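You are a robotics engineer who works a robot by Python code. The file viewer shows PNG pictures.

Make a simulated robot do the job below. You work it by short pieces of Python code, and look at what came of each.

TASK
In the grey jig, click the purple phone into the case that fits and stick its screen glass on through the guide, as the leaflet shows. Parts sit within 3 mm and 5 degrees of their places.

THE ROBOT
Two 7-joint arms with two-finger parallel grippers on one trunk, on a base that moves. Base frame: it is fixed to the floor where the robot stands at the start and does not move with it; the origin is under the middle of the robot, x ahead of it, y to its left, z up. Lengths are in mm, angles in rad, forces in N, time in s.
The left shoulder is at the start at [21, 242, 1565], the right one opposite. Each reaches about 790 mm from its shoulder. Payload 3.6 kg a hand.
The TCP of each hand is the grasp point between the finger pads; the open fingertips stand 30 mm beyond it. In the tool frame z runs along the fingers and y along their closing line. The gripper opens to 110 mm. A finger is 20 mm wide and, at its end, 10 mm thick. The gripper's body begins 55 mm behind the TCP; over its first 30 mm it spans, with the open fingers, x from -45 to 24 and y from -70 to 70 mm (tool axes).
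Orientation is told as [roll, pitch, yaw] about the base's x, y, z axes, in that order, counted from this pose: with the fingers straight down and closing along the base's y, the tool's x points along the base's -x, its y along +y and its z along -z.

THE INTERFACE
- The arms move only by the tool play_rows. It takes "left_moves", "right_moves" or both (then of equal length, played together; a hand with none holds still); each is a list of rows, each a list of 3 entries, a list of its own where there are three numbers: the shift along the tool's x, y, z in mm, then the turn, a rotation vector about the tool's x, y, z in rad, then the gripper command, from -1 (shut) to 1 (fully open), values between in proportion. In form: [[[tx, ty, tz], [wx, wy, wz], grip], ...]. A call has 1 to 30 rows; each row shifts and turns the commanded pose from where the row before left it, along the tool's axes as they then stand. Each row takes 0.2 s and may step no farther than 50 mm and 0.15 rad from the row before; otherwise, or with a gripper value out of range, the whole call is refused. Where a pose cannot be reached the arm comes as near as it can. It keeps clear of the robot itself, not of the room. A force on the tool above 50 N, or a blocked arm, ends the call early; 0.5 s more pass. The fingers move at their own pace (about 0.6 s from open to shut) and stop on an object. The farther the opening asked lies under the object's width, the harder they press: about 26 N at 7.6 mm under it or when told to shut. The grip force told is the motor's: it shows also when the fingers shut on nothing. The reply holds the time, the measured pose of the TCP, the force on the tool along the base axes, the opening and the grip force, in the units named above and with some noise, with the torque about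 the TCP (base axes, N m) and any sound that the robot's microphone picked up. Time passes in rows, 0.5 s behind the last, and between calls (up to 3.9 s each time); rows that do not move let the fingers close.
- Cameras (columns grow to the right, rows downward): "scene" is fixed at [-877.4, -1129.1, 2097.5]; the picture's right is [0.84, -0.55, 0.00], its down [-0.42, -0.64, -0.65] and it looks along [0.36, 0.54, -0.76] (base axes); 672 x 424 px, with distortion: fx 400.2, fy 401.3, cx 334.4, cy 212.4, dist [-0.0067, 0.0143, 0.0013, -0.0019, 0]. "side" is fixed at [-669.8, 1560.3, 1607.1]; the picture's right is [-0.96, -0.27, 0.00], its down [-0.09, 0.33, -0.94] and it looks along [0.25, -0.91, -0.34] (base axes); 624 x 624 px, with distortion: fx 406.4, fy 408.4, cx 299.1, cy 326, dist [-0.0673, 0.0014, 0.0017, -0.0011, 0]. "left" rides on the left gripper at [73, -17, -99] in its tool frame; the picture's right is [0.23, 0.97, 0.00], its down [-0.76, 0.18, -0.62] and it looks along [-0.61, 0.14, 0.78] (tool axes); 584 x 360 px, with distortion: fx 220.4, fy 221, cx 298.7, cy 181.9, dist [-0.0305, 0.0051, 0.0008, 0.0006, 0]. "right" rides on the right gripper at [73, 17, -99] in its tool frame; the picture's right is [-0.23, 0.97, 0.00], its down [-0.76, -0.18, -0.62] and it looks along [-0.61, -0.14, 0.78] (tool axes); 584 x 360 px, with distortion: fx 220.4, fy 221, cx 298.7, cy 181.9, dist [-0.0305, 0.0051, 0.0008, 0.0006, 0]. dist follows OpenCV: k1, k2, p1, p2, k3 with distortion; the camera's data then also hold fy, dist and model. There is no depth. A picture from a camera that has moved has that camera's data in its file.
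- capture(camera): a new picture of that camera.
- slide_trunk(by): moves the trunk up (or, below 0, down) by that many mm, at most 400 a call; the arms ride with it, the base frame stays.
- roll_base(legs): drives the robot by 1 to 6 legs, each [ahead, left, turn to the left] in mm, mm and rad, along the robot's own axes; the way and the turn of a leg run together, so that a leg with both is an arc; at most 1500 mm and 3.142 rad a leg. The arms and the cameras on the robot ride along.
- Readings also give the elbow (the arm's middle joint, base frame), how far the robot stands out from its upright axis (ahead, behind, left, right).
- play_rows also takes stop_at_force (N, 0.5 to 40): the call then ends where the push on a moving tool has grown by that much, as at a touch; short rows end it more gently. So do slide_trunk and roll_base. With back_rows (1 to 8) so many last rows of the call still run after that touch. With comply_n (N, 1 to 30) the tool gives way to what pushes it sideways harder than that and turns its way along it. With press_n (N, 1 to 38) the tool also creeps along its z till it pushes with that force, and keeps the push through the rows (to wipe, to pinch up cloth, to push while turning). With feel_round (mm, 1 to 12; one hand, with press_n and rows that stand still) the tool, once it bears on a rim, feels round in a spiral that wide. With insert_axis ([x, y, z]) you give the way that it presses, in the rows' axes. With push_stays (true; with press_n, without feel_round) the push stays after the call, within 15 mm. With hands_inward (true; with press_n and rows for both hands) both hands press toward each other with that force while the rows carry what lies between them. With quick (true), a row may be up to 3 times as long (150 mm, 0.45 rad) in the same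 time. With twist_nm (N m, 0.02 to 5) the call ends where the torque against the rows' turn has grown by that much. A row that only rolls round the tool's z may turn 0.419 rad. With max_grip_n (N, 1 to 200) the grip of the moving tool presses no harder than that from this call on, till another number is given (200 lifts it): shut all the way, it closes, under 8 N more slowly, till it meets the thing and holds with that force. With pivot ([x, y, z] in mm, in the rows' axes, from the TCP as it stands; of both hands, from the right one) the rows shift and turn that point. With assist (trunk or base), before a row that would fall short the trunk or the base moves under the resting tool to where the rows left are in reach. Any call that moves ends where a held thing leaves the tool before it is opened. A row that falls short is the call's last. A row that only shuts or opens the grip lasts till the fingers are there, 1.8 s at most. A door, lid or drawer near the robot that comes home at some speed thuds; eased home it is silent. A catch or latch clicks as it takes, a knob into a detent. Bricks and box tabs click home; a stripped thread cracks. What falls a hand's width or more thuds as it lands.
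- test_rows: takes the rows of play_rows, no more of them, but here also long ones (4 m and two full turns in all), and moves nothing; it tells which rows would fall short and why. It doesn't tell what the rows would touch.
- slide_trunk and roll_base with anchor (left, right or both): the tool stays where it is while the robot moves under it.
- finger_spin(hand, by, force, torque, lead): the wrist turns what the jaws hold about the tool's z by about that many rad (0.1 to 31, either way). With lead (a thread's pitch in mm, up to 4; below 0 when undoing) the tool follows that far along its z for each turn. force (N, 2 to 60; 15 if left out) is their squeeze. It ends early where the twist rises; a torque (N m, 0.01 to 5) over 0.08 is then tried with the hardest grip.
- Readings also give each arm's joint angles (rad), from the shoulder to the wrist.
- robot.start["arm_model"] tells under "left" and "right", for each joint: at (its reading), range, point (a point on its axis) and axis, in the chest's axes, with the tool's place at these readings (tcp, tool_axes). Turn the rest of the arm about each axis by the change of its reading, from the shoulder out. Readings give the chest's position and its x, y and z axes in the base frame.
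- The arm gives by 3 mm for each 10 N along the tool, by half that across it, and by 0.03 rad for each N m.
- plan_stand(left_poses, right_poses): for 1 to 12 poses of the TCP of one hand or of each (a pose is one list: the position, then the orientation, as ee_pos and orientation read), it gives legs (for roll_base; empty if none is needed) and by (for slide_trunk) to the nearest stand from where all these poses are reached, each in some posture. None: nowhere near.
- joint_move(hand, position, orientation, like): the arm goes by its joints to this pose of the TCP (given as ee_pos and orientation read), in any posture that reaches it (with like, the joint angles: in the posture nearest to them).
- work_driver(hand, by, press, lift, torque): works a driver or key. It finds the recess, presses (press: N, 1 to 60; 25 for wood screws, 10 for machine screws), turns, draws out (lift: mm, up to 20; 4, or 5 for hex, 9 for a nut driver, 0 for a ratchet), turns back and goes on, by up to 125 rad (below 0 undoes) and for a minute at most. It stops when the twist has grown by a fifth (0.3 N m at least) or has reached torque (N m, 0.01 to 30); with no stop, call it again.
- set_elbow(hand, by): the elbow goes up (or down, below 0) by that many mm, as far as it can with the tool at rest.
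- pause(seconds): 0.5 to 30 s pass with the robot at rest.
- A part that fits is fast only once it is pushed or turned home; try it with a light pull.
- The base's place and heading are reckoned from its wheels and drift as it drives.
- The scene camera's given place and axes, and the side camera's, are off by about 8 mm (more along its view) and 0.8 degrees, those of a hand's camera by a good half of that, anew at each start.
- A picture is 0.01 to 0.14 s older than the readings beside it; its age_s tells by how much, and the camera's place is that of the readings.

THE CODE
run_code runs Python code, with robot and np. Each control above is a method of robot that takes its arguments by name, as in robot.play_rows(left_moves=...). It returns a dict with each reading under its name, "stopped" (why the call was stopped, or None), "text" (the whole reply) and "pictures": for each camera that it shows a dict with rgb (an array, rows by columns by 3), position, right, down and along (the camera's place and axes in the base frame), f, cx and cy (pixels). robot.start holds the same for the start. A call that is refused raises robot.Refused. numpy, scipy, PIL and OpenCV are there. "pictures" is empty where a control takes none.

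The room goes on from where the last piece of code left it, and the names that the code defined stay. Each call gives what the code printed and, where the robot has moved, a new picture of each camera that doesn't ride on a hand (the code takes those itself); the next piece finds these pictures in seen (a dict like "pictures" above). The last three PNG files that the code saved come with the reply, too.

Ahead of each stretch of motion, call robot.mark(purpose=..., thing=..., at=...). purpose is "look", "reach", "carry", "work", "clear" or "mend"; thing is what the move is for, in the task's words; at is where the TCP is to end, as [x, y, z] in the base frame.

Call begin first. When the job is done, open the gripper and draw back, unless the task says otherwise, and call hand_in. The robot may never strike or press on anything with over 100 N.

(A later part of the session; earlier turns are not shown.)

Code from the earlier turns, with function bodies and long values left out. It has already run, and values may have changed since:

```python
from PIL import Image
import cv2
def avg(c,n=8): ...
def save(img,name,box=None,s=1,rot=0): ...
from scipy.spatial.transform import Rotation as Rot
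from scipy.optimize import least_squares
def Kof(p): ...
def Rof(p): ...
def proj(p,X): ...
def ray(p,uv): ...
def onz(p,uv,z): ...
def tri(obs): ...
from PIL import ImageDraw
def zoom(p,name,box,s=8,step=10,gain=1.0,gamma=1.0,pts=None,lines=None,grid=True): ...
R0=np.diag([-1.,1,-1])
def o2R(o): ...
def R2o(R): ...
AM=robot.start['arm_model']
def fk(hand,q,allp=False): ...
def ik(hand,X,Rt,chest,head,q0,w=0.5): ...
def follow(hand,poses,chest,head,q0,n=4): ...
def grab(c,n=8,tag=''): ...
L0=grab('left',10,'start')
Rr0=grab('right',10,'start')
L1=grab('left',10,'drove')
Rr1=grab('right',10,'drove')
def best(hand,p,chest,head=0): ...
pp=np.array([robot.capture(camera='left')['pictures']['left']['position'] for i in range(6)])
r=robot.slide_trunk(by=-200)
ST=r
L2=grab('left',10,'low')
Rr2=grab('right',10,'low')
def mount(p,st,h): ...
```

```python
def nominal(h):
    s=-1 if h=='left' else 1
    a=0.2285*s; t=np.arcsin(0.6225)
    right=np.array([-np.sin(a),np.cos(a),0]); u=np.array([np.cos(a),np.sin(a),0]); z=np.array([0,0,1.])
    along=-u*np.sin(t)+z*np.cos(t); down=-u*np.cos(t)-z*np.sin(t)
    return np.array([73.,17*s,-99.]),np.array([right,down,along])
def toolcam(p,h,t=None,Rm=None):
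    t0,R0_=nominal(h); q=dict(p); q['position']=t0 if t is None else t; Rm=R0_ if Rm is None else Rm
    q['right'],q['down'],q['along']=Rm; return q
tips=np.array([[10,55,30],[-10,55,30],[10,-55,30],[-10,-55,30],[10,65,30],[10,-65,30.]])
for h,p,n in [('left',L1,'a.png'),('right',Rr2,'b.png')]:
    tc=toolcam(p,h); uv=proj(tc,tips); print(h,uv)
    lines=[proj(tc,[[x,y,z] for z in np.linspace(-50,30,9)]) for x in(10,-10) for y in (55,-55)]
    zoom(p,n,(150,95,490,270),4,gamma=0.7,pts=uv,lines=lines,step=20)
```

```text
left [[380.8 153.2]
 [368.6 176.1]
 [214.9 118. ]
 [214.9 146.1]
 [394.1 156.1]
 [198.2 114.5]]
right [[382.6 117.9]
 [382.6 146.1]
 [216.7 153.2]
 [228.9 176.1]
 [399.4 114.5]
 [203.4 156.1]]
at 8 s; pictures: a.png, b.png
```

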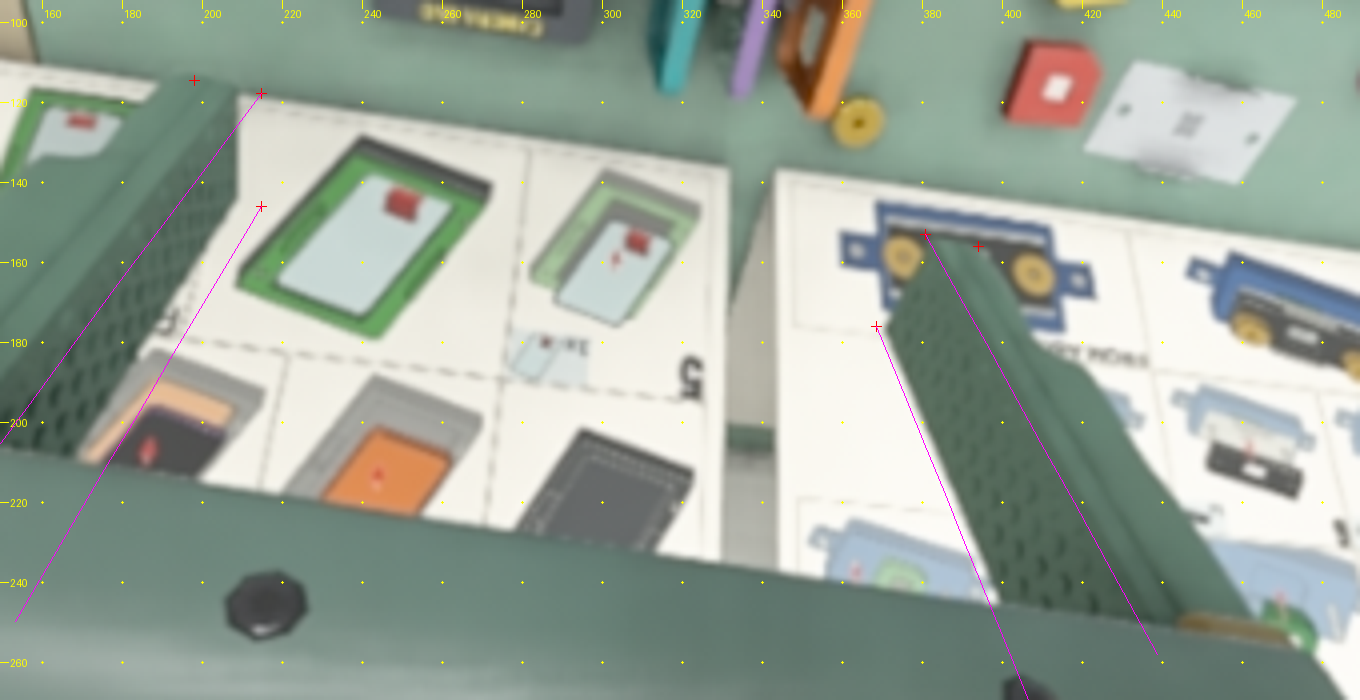

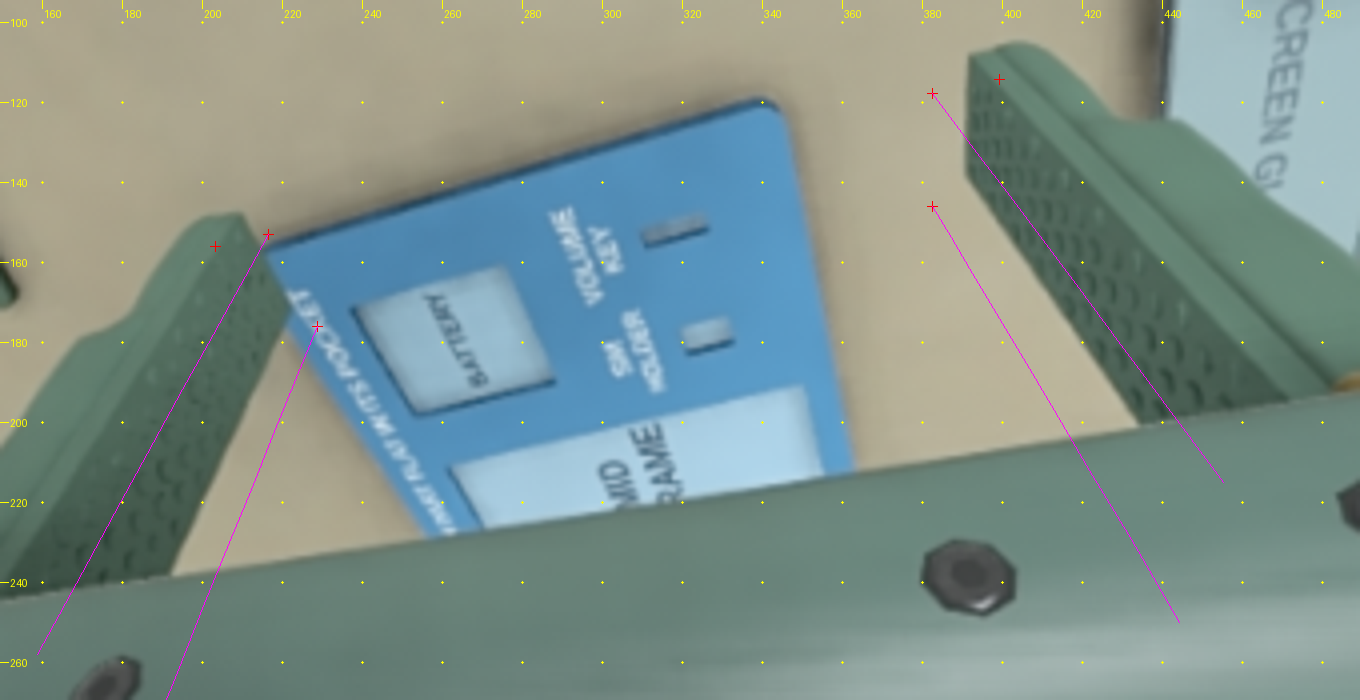

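```python
def sheet(items,name,cols=4,s=12,half=14,gamma=0.7):
    # items: (pic,(u,v),label)
    W=2*half*s; rows=(len(items)+cols-1)//cols
    out=Image.new('RGB',(W*cols,W*rows))
    for i,(p,(u,v),lab) in enumerate(items):
        u0,v0=int(round(u))-half,int(round(v))-half
        a=np.clip(((np.asarray(p['rgb'],float)/255)**gamma)*255,0,255).astype(np.uint8)
        im=Image.fromarray(a).crop((u0,v0,u0+2*half,v0+2*half)).resize((W,W),Image.BICUBIC)
        d=ImageDraw.Draw(im); x,y=(u-u0+.5)*s,(v-v0+.5)*s
        for a_,b_ in [(-14,-4),(4,14)]:
            d.line([(x+a_,y),(x+b_,y)],fill=(255,0,0)); d.line([(x,y+a_),(x,y+b_)],fill=(255,0,0))
        d.text((3,3),'%s %.1f %.1f'%(lab,u,v),fill=(255,255,0)); d.rectangle([0,0,W-1,W-1],outline=(0,0,0))
        out.paste(im,((i%cols)*W,(i//cols)*W))
    out.save(name)
FC={'left':[(382.7,154.3),(370.5,176.7),(208.8,115.3),(208.8,144.5)],'right':[(391.6,108.0),(390.8,138.5),(209.8,147.5),(222.6,171.5)]}
it=[(L0,u,'L0') for u in FC['left']]+[(L1,u,'L1') for u in FC['left']]+[(Rr2,u,'R2') for u in FC['right']]+[(Rr1,u,'R1') for u in FC['right']]
sheet(it,'a.png')
```

```text
at 8 s; pictures: a.png
```

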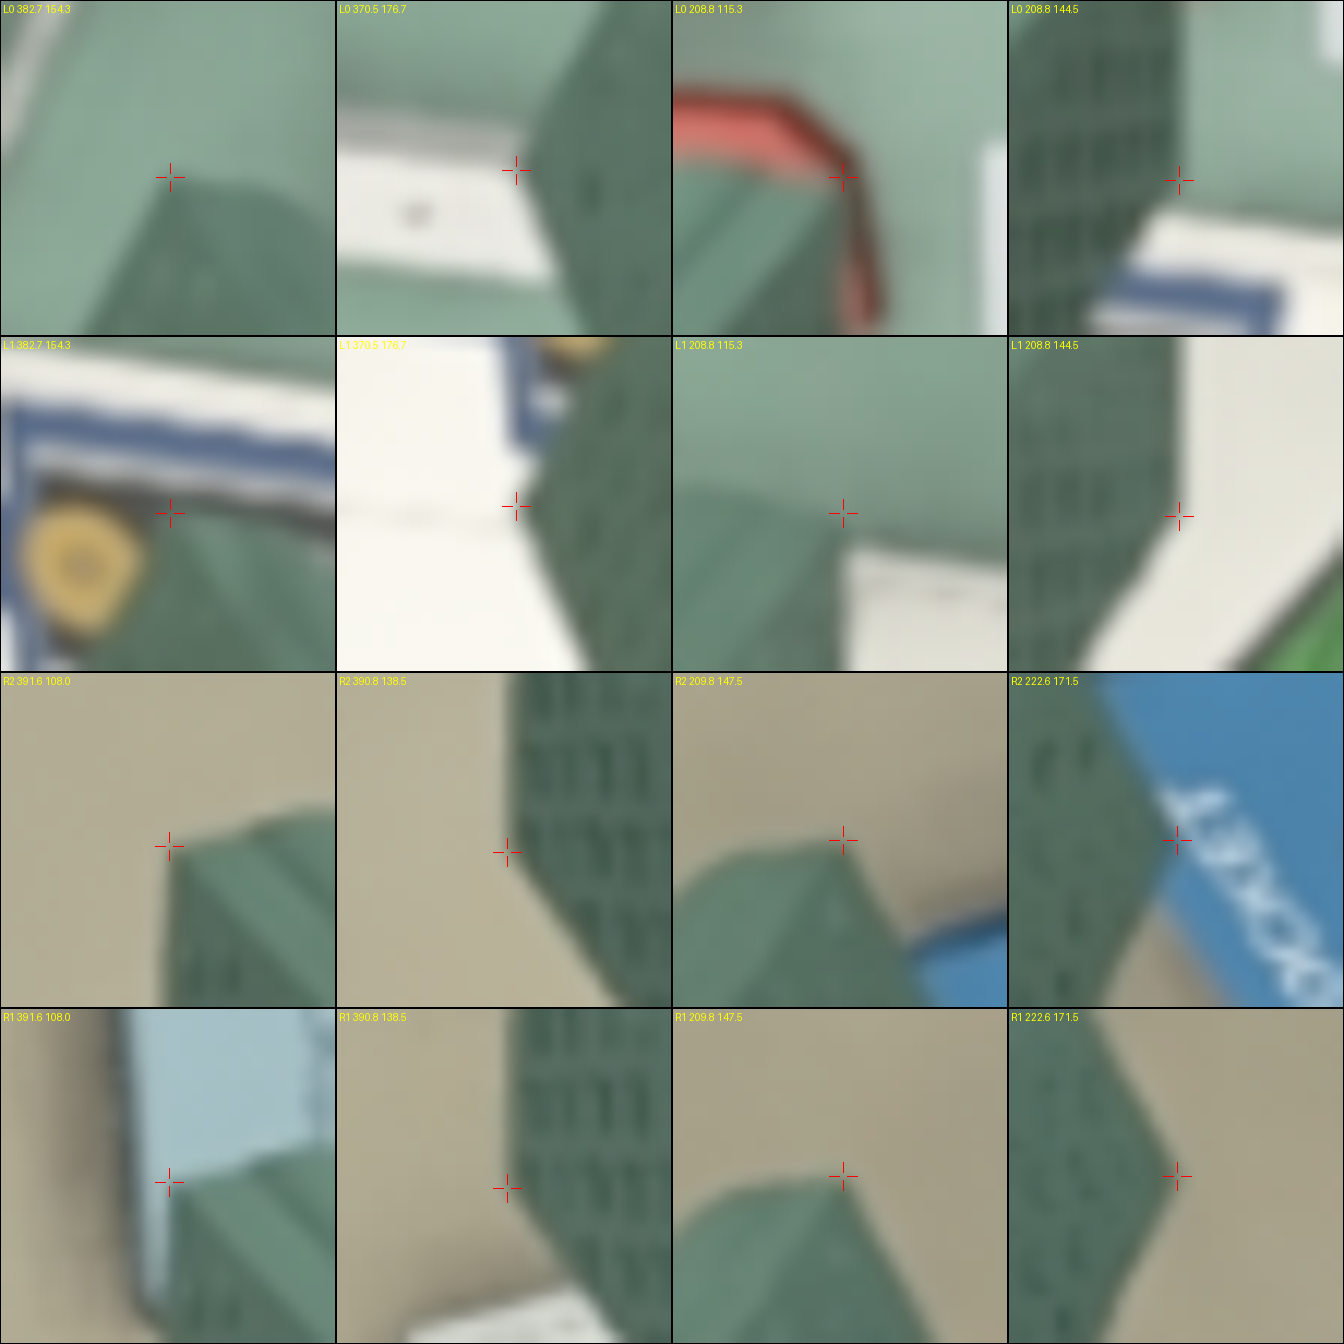

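```python
from scipy import ndimage as ndi
def blob(p,uv,sign,sig=1.3,rad=4,ch=None):
    g=np.asarray(p['rgb'],float); g=g.mean(2) if ch is None else g[:,:,ch]
    d=sign*(ndi.gaussian_filter(g,sig)-ndi.gaussian_filter(g,sig*2))
    u,v=uv
    U,V=np.meshgrid(np.arange(-rad,rad+.01,0.1)+u,np.arange(-rad,rad+.01,0.1)+v)
    z=ndi.map_coordinates(d,[V,U],order=3,mode='nearest'); i=np.unravel_index(np.argmax(z),z.shape)
    return (U[i],V[i])
V={'L0':L0,'R0':Rr0,'L1':L1,'R1':Rr1,'L2':L2,'R2':Rr2}
f25=lambda x,y:(584-x/2.5-.5,360-y/2.5-.5)   # from rotated 2.5x pictures
g25=lambda x,y:(x/2.5-.5,y/2.5-.5)
OB={
'hole1':(-1,1.3,{'R0':(247.4,158.3),'L1':f25(991,821),'L2':f25(1192,777),'R1':f25(331,741),'R2':f25(88,649)}),
'hole2':(-1,1.3,{'R0':(257,184.5),'L1':f25(987,700),'L2':f25(1155,589),'R1':f25(355,633),'R2':f25(166,497)}),
'ynut':(-1,1.2,{'R0':(402.3,161.2),'L0':(157,129),'L1':(364.2,125.2)}),
'ychip':(1,3,{'R0':(443.5,113),'L0':(189.5,88.5),'L1':f25(402,687),'L2':f25(212,569)}),
'rchip':(1,2.2,{'L1':f25(424,608),'L2':f25(272,464)}),
'gchip':(1,3,{'L0':g25(814,257),'L1':f25(100,646)}),
'sth1':(-1,1.2,{'R0':g25(1168,332),'L0':g25(567,313),'L1':f25(382,594),'L2':f25(221,452)}),
'sth2':(-1,1.2,{'R0':g25(1266,312),'L0':g25(656,329),'L1':f25(301,576),'L2':f25(110,430)}),
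'stc':(-1,2.2,{'R0':(486.5,128.7),'L0':(244,128),'L1':f25(342,583),'L2':f25(165,440)}),
'wnut':(-1,0.9,{'R0':(560.5,105.3),'L0':(306,131),'L1':f25(192,575)}),
'wb1':(-1,1.1,{'L0':(350.8,178.7),'L1':(524,176.6)}),
'wb2':(-1,1.1,{'L0':(362.3,180.3),'L1':(534,178.3)}),
'pin1':(1,1.2,{'R0':(321.1,117.5),'L0':(26,23.2),'L1':(305.5,13.5),'L2':(313,17)}),
'pin2':(1,1.2,{'R0':(296.7,175.5),'L0':(12.8,92.8),'L1':(245.2,85.2),'L2':(211,135.3),'R1':f25(182,682)}),
'sim':(1,2.5,{'L1':f25(1369,822),'R1':f25(665,598),'R2':f25(643,452)}),
}
OBS={}; it=[]
for k,(sg,sig,o) in OB.items():
    OBS[k]={}
    for vn,uv in o.items():
        q=blob(V[vn],uv,sg,sig,2.5,ch=2 if 'chip' in k else None); OBS[k][vn]=q; it.append((V[vn],q,k+' '+vn))
sheet(it,'a.png',cols=9,s=8,half=10)
# jig corners
JC={
'pfl':{'R0':(332.3,168.5),'L1':(289.8,98.7),'L2':(285.5,152.0)},
'pfr':{'R0':(301.5,176.3),'L1':(249.6,92.8),'L2':(220.8,143.7)},
'nrn':{'R0':(283.6,144.5),'L1':(243.5,31.6),'L2':(201,49.3)},
'nrf':{'R0':(290,160.3),'L1':(243.3,60.3),'L2':(205.6,96.7)},
'nln':{'R0':(328,131.8),'L1':(304.8,42.2),'L2':(310.8,67)},
'nlf':{'R0':(332.3,149),'L1':(300.3,69.8),'L2':(303.2,110.7)},
}
it=[(V[vn],q,k+' '+vn) for k,o in JC.items() for vn,q in o.items()]
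sheet(it,'b.png',cols=6,s=11,half=10,gamma=0.5)
```

```text
at 8 s; pictures: a.png, b.png
```

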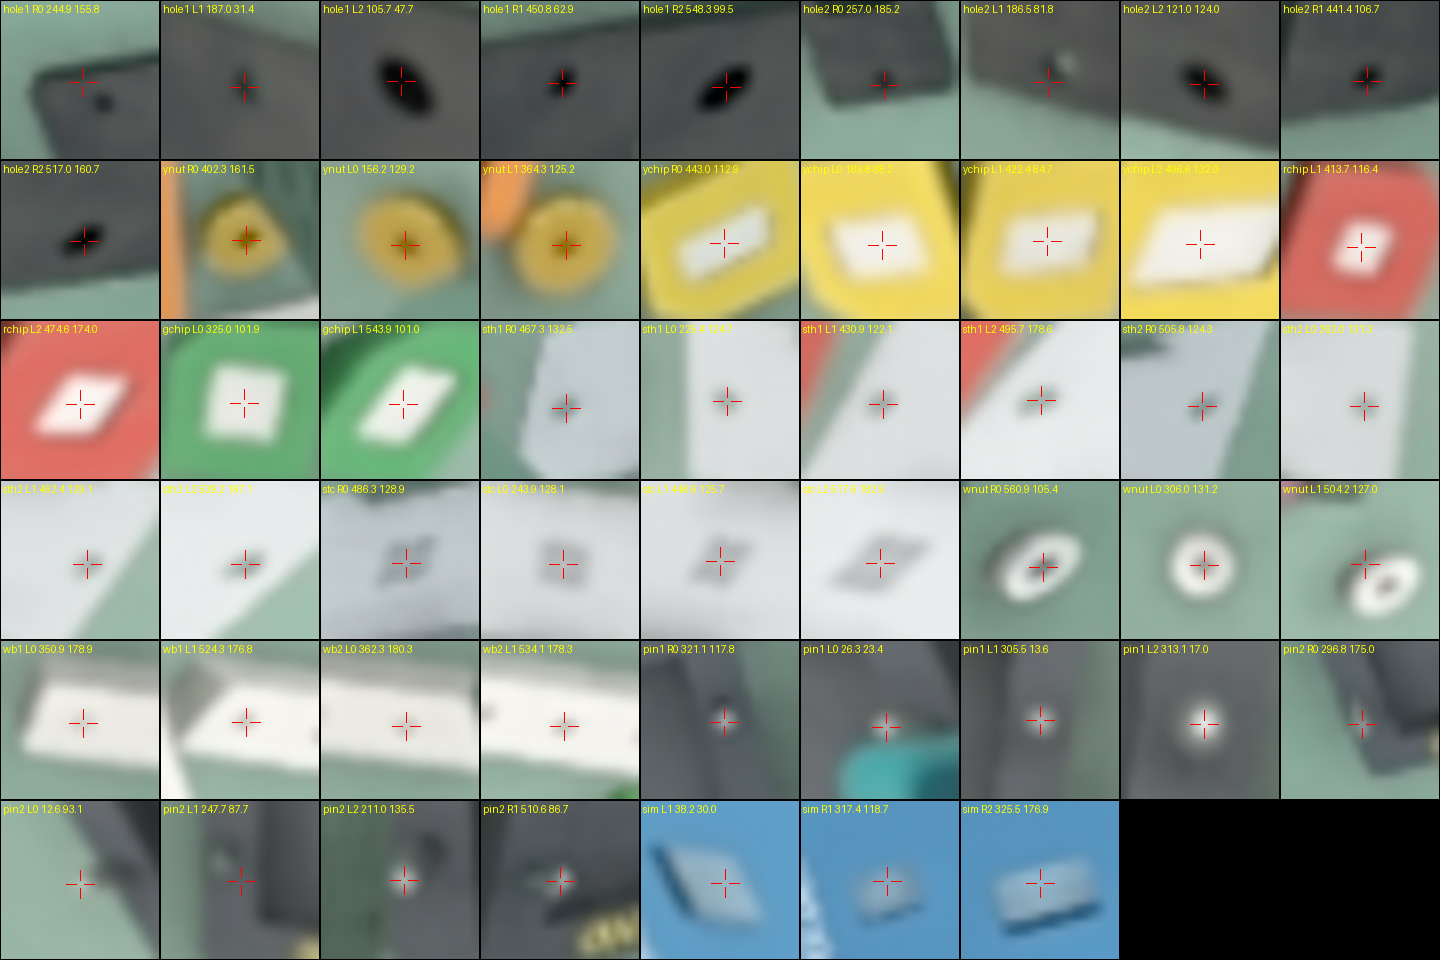

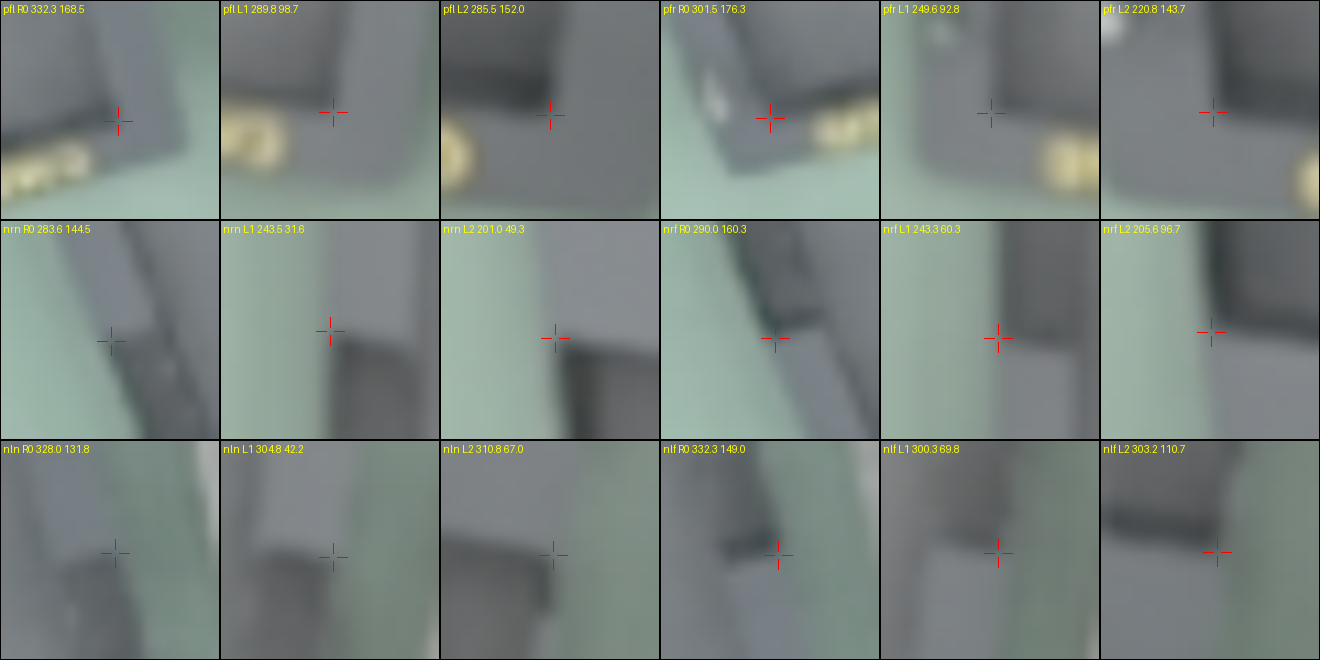

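```python
OBS['hole1']['R0']=(247.4,158.3);OBS['hole2']['R0']=(257,184.6);OBS['hole2']['L1']=(187.8,80.3);OBS['hole1']['L2']=(106.3,48.3);OBS['hole1']['L1']=(187.3,31.5)
OBS['wnut']['L1']=(506.9,129.7);OBS['pin2']['L1']=(245.2,85.2);OBS['sim']={'L1':(38.0,30.2),'R1':(317.6,120.2),'R2':(326.4,178.4)}
OBS.update(JC)
def toolpose(p):
    t,Rm=nominal(p['cam']); R=Rof(p).T@Rm; return p['position']-R@t,R
def setread(p,st):
    h=p['cam']; p['rd']=(np.array(st[h+'_ee_pos']),o2R(st[h+'_orientation']))
setread(L0,robot.start);setread(Rr0,robot.start);setread(L2,ST);setread(Rr2,ST)
L1['rd']=(np.array([521.5,-427.9,1151.0]),o2R([0.003,0.001,0.004]));Rr1['rd']=(np.array([454.7,-880.2,1154.8]),o2R([-0.001,0.002,0.007]))
def meanpose(p):
    X,R=toolpose(p)
    if 'rd' in p:
        X=(X+p['rd'][0])/2; R=Rot.from_matrix([R,p['rd'][1]]).mean().as_matrix()
    return X,R
def pj(Xc,p):
    x=Xc[:,0]/Xc[:,2];y=Xc[:,1]/Xc[:,2];k1,k2,p1,p2,k3=p['dist'];r2=x*x+y*y;f=1+k1*r2+k2*r2*r2
    return np.c_[p['f']*(x*f+2*p1*x*y+p2*(r2+2*x*x))+p['cx'],p['fy']*(y*f+p1*(r2+2*y*y)+2*p2*x*y)+p['cy']]
def proj(p,X):
    X=np.atleast_2d(np.array(X,float)); return pj((X-p['position'])@np.array([p['right'],p['down'],p['along']]).T,p)
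rv=lambda v:Rot.from_rotvec(v).as_matrix()
def mnt(h,m):
    t,Rm=nominal(h); return t+m[:3],Rm@rv(m[3:]).T
def camfrom(p,X,R,m):
    t,Rm=mnt(p['cam'],m); q=dict(p); q['position']=X+R@t; q['right'],q['down'],q['along']=Rm@R.T; q['X']=X;q['Rt']=R; return q
FT={'left':np.array([[10,55,30],[-10,55,30],[10,-55,30],[-10,-55,30.]]),'right':np.array([[10,55,30],[-10,55,30],[10,-55,30],[-10,-55,30.]])}
def BA(V,OBS,stand,verbose=True,extra=None):
    vn=list(V); pn=[k for k in OBS if len(OBS[k])>=2]; ns=max(stand.values())
    X0=np.array([tri([(V[v],uv) for v,uv in OBS[k].items()])[0] for k in pn])
    MP={v:meanpose(V[v]) for v in vn}
    def un(x):
        m={'left':x[:6],'right':x[6:12]}; fg=x[12:15]; dr=x[15:15+3*ns].reshape(-1,3); o=15+3*ns
        dv=x[o:o+6*len(vn)].reshape(-1,6); Xp=x[o+6*len(vn):].reshape(-1,3); C={}
        for i,v in enumerate(vn):
            X,R=MP[v]; X=X+dv[i,:3]; R=rv(dv[i,3:])@R
            if stand[v]>0:
                d=dr[stand[v]-1]; Rz=rv([0,0,d[2]]); c=np.array([500,-450,0.]); X=Rz@(X-c)+c+[d[0],d[1],0]; R=Rz@R
            C[v]=camfrom(V[v],X,R,m[V[v]['cam']])
        return m,fg,dr,dv,Xp,C
    def f(x):
        m,fg,dr,dv,Xp,C=un(x); r=[]
        for v in vn:
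            ids=[j for j,k in enumerate(pn) if v in OBS[k]]
            if ids: r.append(((proj(C[v],Xp[ids])-np.array([OBS[pn[j]][v] for j in ids]))/0.3).ravel())
        for h in m:
            T=FT[h]+np.sign(FT[h])*fg
            r.append(((proj(toolcam(L0,h,*mnt(h,m[h])),T)-FC[h])/0.25).ravel())
            r.append(m[h]/[5,5,5,.008,.008,.008])
        r+= [fg/[0.3,0.3,0.5],(dr/[8,8,.015]).ravel(),(dv/[.8,.8,.8,.001,.001,.001]).ravel()]
        return np.concatenate(r)
    x0=np.r_[np.zeros(15+3*ns+6*len(vn)),X0.ravel()]
    s=least_squares(f,x0,loss='soft_l1',f_scale=2,x_scale='jac')
    m,fg,dr,dv,Xp,C=un(s.x)
    if verbose:
        for h in m: print(h,m[h][:3],np.round(m[h][3:]*1000,1),(proj(toolcam(L0,h,*mnt(h,m[h])),FT[h]+np.sign(FT[h])*fg)-FC[h]).ravel())
        print('fg',fg,'drift',dr*[1,1,1000])
        for i,v in enumerate(vn): print(v,dv[i]*[1,1,1,1000,1000,1000])
        for j,k in enumerate(pn): print(k,Xp[j],'%.2f'%max(np.linalg.norm(proj(C[v],Xp[j])[0]-uv) for v,uv in OBS[k].items()))
    return m,dict(zip(pn,Xp)),C
STAND={v:(1 if v[1]=='0' else 0) for v in V}
M,LM,C=BA(V,OBS,STAND)
```

```text
left [-3.9  0.6  5.2] [ -2.9   3.6 -10.4] [ 0.2 -0.2 -0.2  0.2 -0.   0.3  0.1 -0.3]
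right [-9.4 -2.2  7.8] [ 0.9  2.3 -1. ] [-0.   0.1  0.  -0.  -0.2 -0.1  0.1  0.1]
fg [-0.4  0.3 -0.1] drift [[-1.3  4.9  4. ]]
L0 [-0.1 -0.1 -0.2  0.5  0.2 -0.6]
R0 [ 0.1  0.1 -0.1 -0.6 -0.1  0.5]
L1 [ 0.1  0.3  1.6 -0.1 -0.2 -0.4]
R1 [ 0.2  0.6  0.2  0.5 -0.1 -0. ]
L2 [ 0.1 -0.9 -0.2 -0.4  0.   1.1]
R2 [-0.3 -0.2 -0.9  0.   0.2 -0.4]
hole1 [ 522.6 -616.   805.9] 0.52
hole2 [ 603.  -619.9  805.9] 0.36
ynut [ 607.  -260.9  810.3] 0.29
ychip [ 504.1 -186.2  808.8] 0.38
rchip [ 563.1 -169.5  810.9] 0.03
gchip [467.4  72.4 810.1] 0.09
sth1 [ 568.1 -118.6  798.9] 0.08
sth2 [564.8 -39.7 799.2] 0.08
stc [566.8 -79.2 798.8] 0.26
wnut [539.   53.1 805.7] 0.10
wb1 [631.7 193.2 813.8] 0.04
wb2 [629.1 222.6 813.9] 0.09
pin1 [ 453.5 -431.   826. ] 0.53
pin2 [ 581.3 -510.3  826.3] 0.43
sim [ 579.9 -869.1  802.1] 0.57
pfl [ 589.5 -425.4  814.2] 0.12
pfr [ 596.8 -502.4  813.9] 0.26
nrn [ 500.4 -522.5  817.7] 0.56
nrf [ 542.8 -518.4  818.2] 0.43
nln [ 491.1 -421.8  818.1] 0.21
nlf [ 533.6 -418.3  818.4] 0.30
at 8 s; pictures: none, as the robot has not moved
```

```python
def rrect(L_,W,r,n=6):
    pts=[]
    for cx,cy,a0 in [(L_/2-r,W/2-r,0),(-L_/2+r,W/2-r,90),(-L_/2+r,-W/2+r,180),(L_/2-r,-W/2+r,270)]:
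        for a in np.radians(np.linspace(a0,a0+90,n)): pts.append((cx+r*np.cos(a),cy+r*np.sin(a)))
    return np.array(pts)
def dens(P_,step,closed=True):
    out=[]; n=len(P_)
    for i in range(n if closed else n-1):
        a,b=P_[i],P_[(i+1)%n]; k=max(1,int(np.ceil(np.linalg.norm(b-a)/step)))
        out+= [a+(b-a)*j/k for j in range(k)]
    if not closed: out.append(P_[-1])
    return np.array(out)
def slab(L_,W,T,r,z0=None):
    o=rrect(L_,W,r); z0=-T/2 if z0 is None else z0
    return np.r_[np.c_[o,np.full(len(o),z0)],np.c_[o,np.full(len(o),z0+T)]]
def camN(p,X):
    Xc=(np.atleast_2d(X)-p['position'])@np.array([p['right'],p['down'],p['along']]).T
    return Xc[:,:2]/Xc[:,2:]
def N2px(p,n): return pj(np.c_[n,np.ones(len(n))],p)
def px2N(p,uv): return cv2.undistortPointsIter(np.array(uv,float).reshape(-1,1,2),Kof(p),np.array(p['dist'],float),None,None,(3,50,1e-10)).reshape(-1,2)
from scipy.spatial import ConvexHull
def hullN(p,X):
    n=camN(p,X); return n[ConvexHull(n).vertices]
def sdist(Pn,Q,closed=True):
    a=Pn if closed else Pn[:-1]; b=np.roll(Pn,-1,0) if closed else Pn[1:]; d=b-a; l2=(d*d).sum(1)+1e-18
    w=Q[:,None]-a[None]; t=np.clip((w*d).sum(2)/l2,0,1); e=w-t[...,None]*d; dist=np.linalg.norm(e,axis=2); i=dist.argmin(1); k=np.arange(len(Q))
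    return dist[k,i]*np.sign(w[k,i,0]*d[i,1]-w[k,i,1]*d[i,0])   # + outside for ccw
def samp(p,uv):
    if '_c' not in p: p['_c']=[ndi.spline_filter(np.asarray(p['rgb'],float)[:,:,c],3) for c in range(3)]
    return np.stack([ndi.map_coordinates(p['_c'][c],[uv[...,1],uv[...,0]],order=3,prefilter=False,mode='nearest') for c in range(3)],-1)
def findedges(p,Pn,rad,closed=True,step=1.5,ok=None,ming=3,pol=0,off=2.0):
    u=N2px(p,dens(Pn,step/p['f'],closed)); t=(np.roll(u,-1,0)-np.roll(u,1,0)) if closed else np.gradient(u,axis=0)
    t/=np.linalg.norm(t,axis=1)[:,None]+1e-12; nrm=np.c_[t[:,1],-t[:,0]]
    H,W=p['rgb'].shape[:2]; k=(u[:,0]>3)&(u[:,0]<W-4)&(u[:,1]>3)&(u[:,1]<H-4); u,nrm,t=u[k],nrm[k],t[k]
    if not len(u): return np.zeros((0,2))
    s=np.arange(-rad-.1,rad+.15,0.1); G=u[:,None]+s[None,:,None]*nrm[:,None]
    g=sum(samp(p,G+.5*nrm[:,None]+a*t[:,None])-samp(p,G-.5*nrm[:,None]+a*t[:,None]) for a in(-.6,0,.6))/3
    mag=np.linalg.norm(g,axis=2) if pol==0 else pol*g.sum(2)/1.73
    i=mag.argmax(1); kk=np.arange(len(u)); q=G[kk,i]; good=(i>0)&(i<len(s)-1)&(mag[kk,i]>ming)
    if ok is not None: good&=ok(samp(p,q-off*nrm),samp(p,q+off*nrm),q)
    return q[good]
def hsv(c):
    h=cv2.cvtColor((np.clip(c,0,255)/255).astype(np.float32).reshape(-1,1,3),cv2.COLOR_RGB2HSV).reshape(-1,3); return h.T
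def isor(c): h,s,v=hsv(c); return (h>8)&(h<40)&(s>0.45)
def isteal(c): h,s,v=hsv(c); return (h>165)&(h<205)&(s>0.5)
def ispur(c): h,s,v=hsv(c); return (h>255)&(h<340)&(s>0.15)
def sil(fn): return lambda a,b,q: fn(a)&~fn(b)
def efit(model,x0,sig,rads=(4,2.5,1.5,1.5),name=None,boxes=None,s=6,gamma=0.7,w=0.35):
    # model(x)-> list of (cam, curveN, closed, kwargs)
    x0=np.array(x0,float); x=x0.copy(); sig=np.array(sig,float)
    for rad in rads:
        E=[findedges(p,Pn,rad,cl,**kw) for p,Pn,cl,kw in model(x)]
        EN=[px2N(c[0],e) if len(e) else e for c,e in zip(model(x),E)]
        def f(y):
            r=[sdist(Pn,e,cl)*p['f']/w for (p,Pn,cl,kw),e in zip(model(x0+y*sig),EN) if len(e)]
            return np.concatenate(r+[y*2])
        so=least_squares(f,(x-x0)/sig,loss='soft_l1',f_scale=1.0,diff_step=None,jac='3-point'); x=x0+so.x*sig
    res=so.fun[:-len(x)]*w
    sd=np.sqrt(np.diag(np.linalg.inv(so.jac.T@so.jac)))*sig*2
    print('n',[len(e) for e in E],'med |res| %.2f'%np.median(abs(res)))
    if name: overlay(model(x),E,name,s,gamma)
    return x,sd
def overlay(curves,E,name,s=6,gamma=0.7,margin=12):
    ims=[]; groups={}
    for c,e in zip(curves,E): groups.setdefault(id(c[0]['rgb']),[]).append((c,e))
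    for g in groups.values():
        p=g[0][0][0]; H,W=p['rgb'].shape[:2]
        Ls=[N2px(p,dens(np.r_[c[1],c[1][:1]] if c[2] else c[1],0.02,False)) for c,e in g]; A=np.concatenate(Ls)
        box=(int(max(0,A[:,0].min()-margin)),int(max(0,A[:,1].min()-margin)),int(min(W,A[:,0].max()+margin)),int(min(H,A[:,1].max()+margin)))
        a=np.clip((np.asarray(p['rgb'],float)/255)**gamma*255,0,255).astype(np.uint8)
        im=Image.fromarray(a).crop(box); im=im.resize((im.width*s,im.height*s),Image.BICUBIC); d=ImageDraw.Draw(im)
        ff=lambda u,v:((u-box[0]+.5)*s,(v-box[1]+.5)*s)
        for l in Ls: d.line([ff(*u) for u in l],fill=(255,0,255))
        for c,e in g:
            for u in e: x,y=ff(*u); d.ellipse([x-1,y-1,x+1,y+1],fill=(255,255,0))
        ims.append(im)
    out=Image.new('RGB',(sum(i.width for i in ims),max(i.height for i in ims))); o=0
    for i in ims: out.paste(i,(o,0)); o+=i.width
    out.save(name)
# part frame: x long axis, z = screen/open side, y = z cross x
def standR(yaw,lean,pitch=0): return rv([0,0,yaw])@rv([0,pitch,0])@rv([np.pi/2+lean,0,0])
def standing(fn,views):
    def model(x):
        X=slab(*x[5:9])@standR(x[3],x[4]).T+x[:3]
        return [(C[v],hullN(C[v],X),True,dict(ok=sil(fn))) for v in views]
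    return model
sg=[5,5,5,.05,.05,5,5,2,2]
xo,so_=efit(standing(isor,['R0','L0','L1','L2']),[513,-311,838,0.08,0,147,74,11,10],sg,(6,4,2.5,1.5),'a.png',s=4); print('orange',xo*[1,1,1,1000,1000,1,1,1,1],so_)
xt,so_=efit(standing(isteal,['R0','L0','L1','L2']),[518,-381,838,0.08,0,147,74,11,10],sg,(6,4,2.5,1.5),'b.png',s=4); print('teal',xt*[1,1,1,1000,1000,1,1,1,1],so_)
```

```text
n [124, 156, 160, 151] med |res| 0.21
orange [ 512.8 -314.   842.7   92.4   -5.1  148.8   71.2    9.9   10.6] [0.2 0.1 0.3 0.  0.  0.4 0.9 0.4 0.5]
n [110, 120, 162, 236] med |res| 0.15
teal [ 519.2 -382.6  847.8   91.5  -49.4  149.    61.7    9.4   11.5] [0.2 0.1 0.5 0.  0.  0.4 1.1 0.4 0.5]
at 8 s; pictures: a.png, b.png
```

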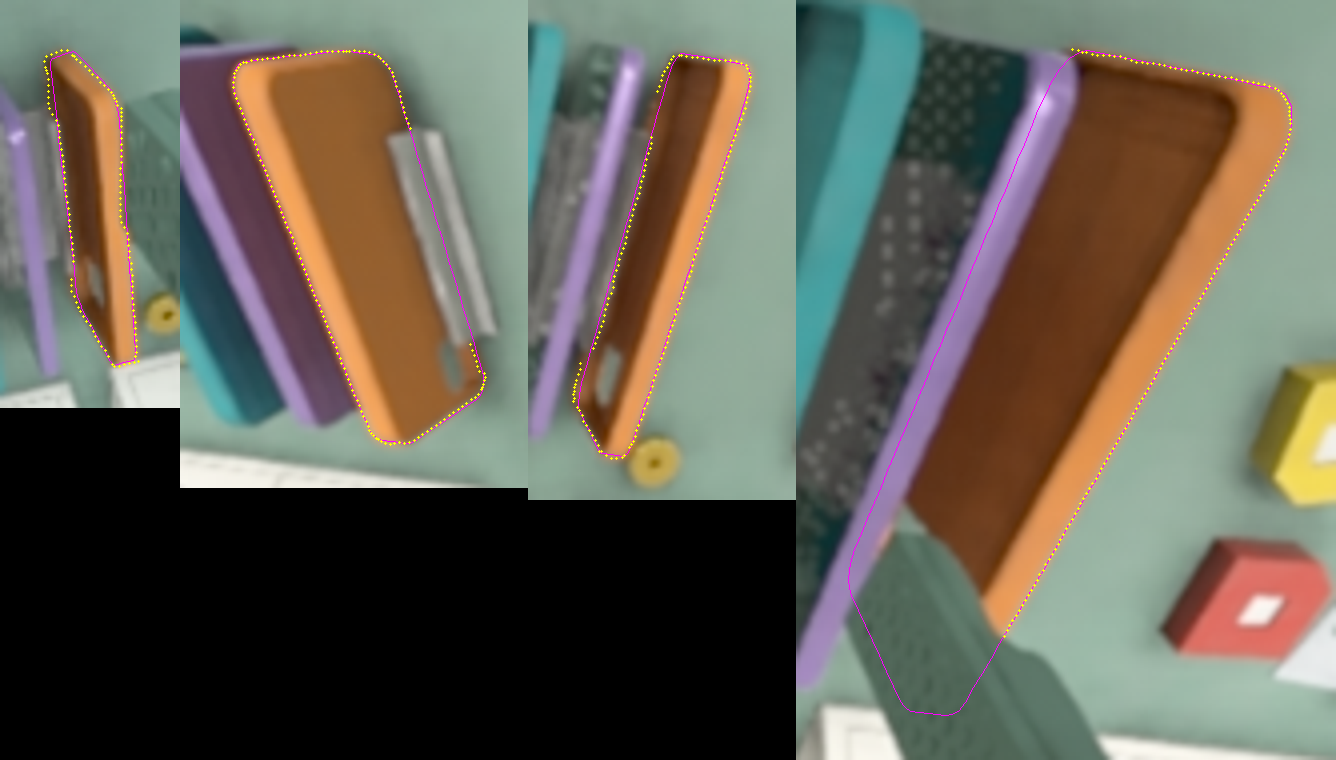

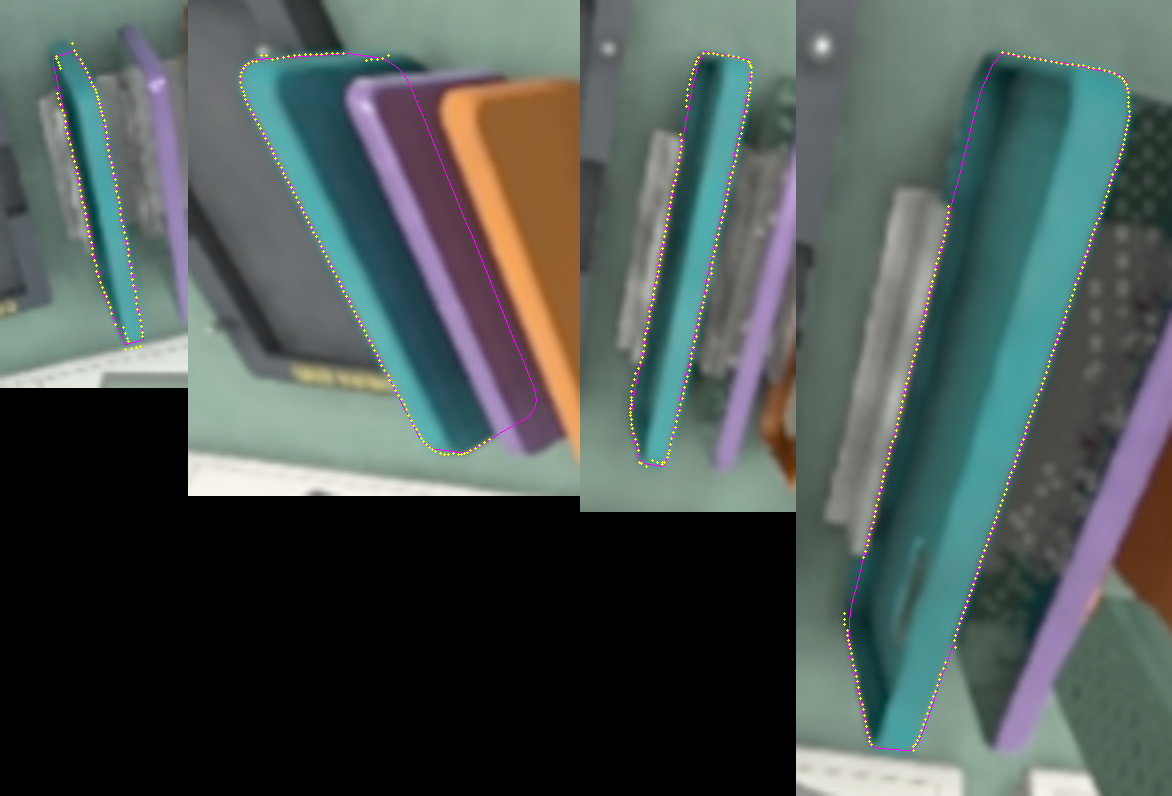

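```python
from scipy.interpolate import PchipInterpolator
from scipy.spatial.transform import RotationSpline
CMD={'left':[C['L2']['X'].copy(),C['L2']['Rt'].copy(),1.0],'right':[C['R2']['X'].copy(),C['R2']['Rt'].copy(),1.0]}
G=lambda mm:float(np.clip(mm/55-1,-1,1))
def RR(yaw,roll=0,pitch=0): return rv([0,0,yaw])@rv([0,pitch,0])@rv([roll,0,0])@R0
def path(h,wps,n=None,vmax=40,wmax=0.13,ease=True):
    # wps: list of (X,R,grip); smooth curve through them
    P_=[CMD[h]]+[list(w) for w in wps]; X=np.array([p[0] for p in P_],float); Rs=CMD[h][1]
    Wv=np.array([Rot.from_matrix(p[1]@Rs.T).as_rotvec() for p in P_]); g=np.array([p[2] for p in P_])
    d=np.maximum(np.maximum(np.linalg.norm(np.diff(X,axis=0),axis=1)/vmax,np.linalg.norm(np.diff(Wv,axis=0),axis=1)/wmax),1e-3)
    s=np.r_[0,np.cumsum(d)]; F=PchipInterpolator(s,np.c_[X,Wv,g],axis=0)
    fixed=n is not None
    n=n or max(1,int(np.ceil(s[-1]))+(1 if ease else 0))
    while True:
        v=np.minimum(1,np.minimum(np.arange(n)+1,n-np.arange(n))/2.0) if ease else np.ones(n)
        Y=F(np.cumsum(v)/v.sum()*s[-1]); poses=[(y[:3],rv(y[3:6])@Rs,float(np.clip(y[6],-1,1))) for y in Y]
        rows=torows(h,poses)
        if max(np.linalg.norm(r[0]) for r in rows)<49.5 and max(np.linalg.norm(r[1]) for r in rows)<0.149: return poses
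        assert not fixed,'too few rows'
        n+=1
def torows(h,poses):
    X,R,_=CMD[h]; rows=[]
    for x,r,g in poses:
        rows.append([(R.T@(x-X)).tolist(),Rot.from_matrix(R.T@r).as_rotvec().tolist(),float(g)]); X,R=x,r
    return rows
def both(lw,rw,**k):
    a=path('left',lw,**k); b=path('right',rw,**k); n=max(len(a),len(b))
    return path('left',lw,n=n,**k),path('right',rw,n=n,**k)
LOG=[]
def play(left=None,right=None,test=False,**kw):
    global ST
    a={}
    if left is not None: a['left_moves']=torows('left',left)
    if right is not None: a['right_moves']=torows('right',right)
    if test:
        r=robot.test_rows(**a); print(r['text']); return r
    r=robot.play_rows(**a,**kw); ST=r; LOG.append(r)
    for h,p in (('left',left),('right',right)):
        if p is not None: CMD[h]=[np.array(p[-1][0],float),p[-1][1].copy(),p[-1][2]]
    show(r); return r
def show(r,hands=('left','right')):
    print('t',r['time'],'stopped:',r['stopped'])
    for h in hands:
        X=np.array(r[h+'_ee_pos']); R=o2R(r[h+'_orientation'])
        print(' ',h,X,'d',X-CMD[h][0],'drot',Rot.from_matrix(R@CMD[h][1].T).as_rotvec()*1000,'F',r[h+'_contact_force'],'T',r[h+'_wrist_torque'],'open',r[h+'_opening'],r[h+'_finger_force'],'q',np.round(r[h+'_joint angles'],2).tolist())
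    known=('time','left_','right_','trunk travel','robot x','stands out','chest ')
    for l in r['text'].split('\n'):
        if not l.startswith(known) or 'mean' in l: print('  >>',l)
def look(h,name,n=8):
    p=grab(h,n,name); setread(p,ST); V[name]=p; STAND[name]=0
    X,R=meanpose(p); C[name]=camfrom(p,X,R,M[h]); return C[name]
psi=0.092
ex=np.array([np.cos(psi),np.sin(psi),0]); ey=np.array([-np.sin(psi),np.cos(psi),0]); ez=np.array([0,0,1.])
gp=np.array([512.8,-314,0])-35*ex
lw=[(gp+ez*925,RR(psi),G(28))]
rw=[(np.array([490,-680,1030.]),RR(0.06),G(104)),(np.array([503,-560,1060.]),RR(psi),G(100))]
a,b=both([(np.array([492,-345,945.]),RR(0.07),G(40))]+lw,rw)
print(len(a)); play(a,b,test=True);
```

```text
10
every row is in reach
at 8 s; pictures: scene, side
```

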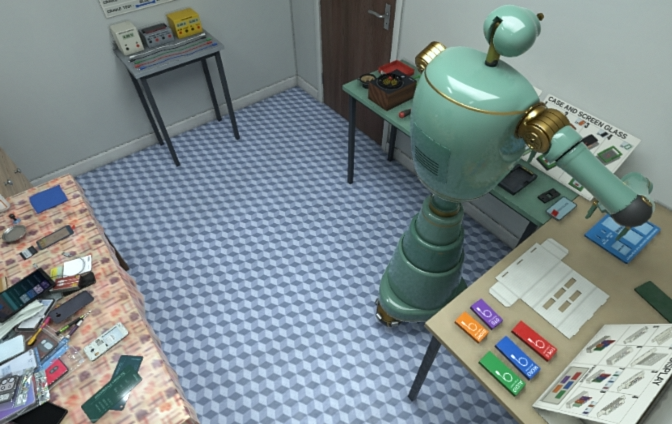

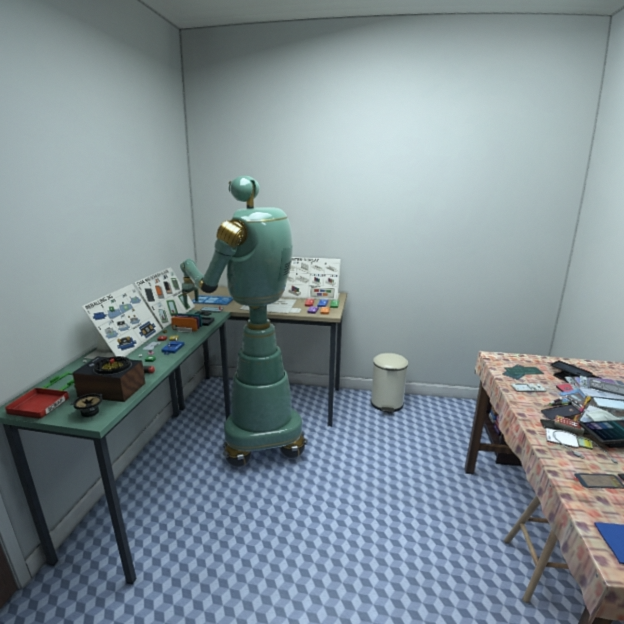

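```python
robot.mark(purpose='reach',thing='orange case',at=(gp+ez*888).tolist())
play(a,b)
c=look('left','L3'); d=look('right','R3')
save(c,'a.png',None,2.5,180); save(d,'b.png',None,2.5,180)
```

```text
t 10.5 stopped: None
  left [ 478.7 -316.9  923.6] d [ 0.8  0.3 -1.4] drot [-5.9 -1.5 -4. ] F [-0.3, -0.8, -1.1] T [-0.02, 0.01, -0.01] open 28.1 0.1 q [0.27, 0.12, -0.56, 1.71, 1.09, -2.33, 1.54]
  right [ 502.6 -560.7 1059.7] d [-0.4 -0.7 -0.3] drot [-4.2  1.6  3. ] F [1.0, -0.3, -0.8] T [0.0, 0.02, 0.03] open 99.9 0.1 q [0.96, 0.57, -1.16, 1.92, 1.87, -2.22, 1.88]
  >> left joints allow a turn about the tool's z of: [4.712, -1.047]
  >> right joints allow a turn about the tool's z of: [1.222, -5.061]
at 11 s; pictures: scene, side, a.png, b.png
```

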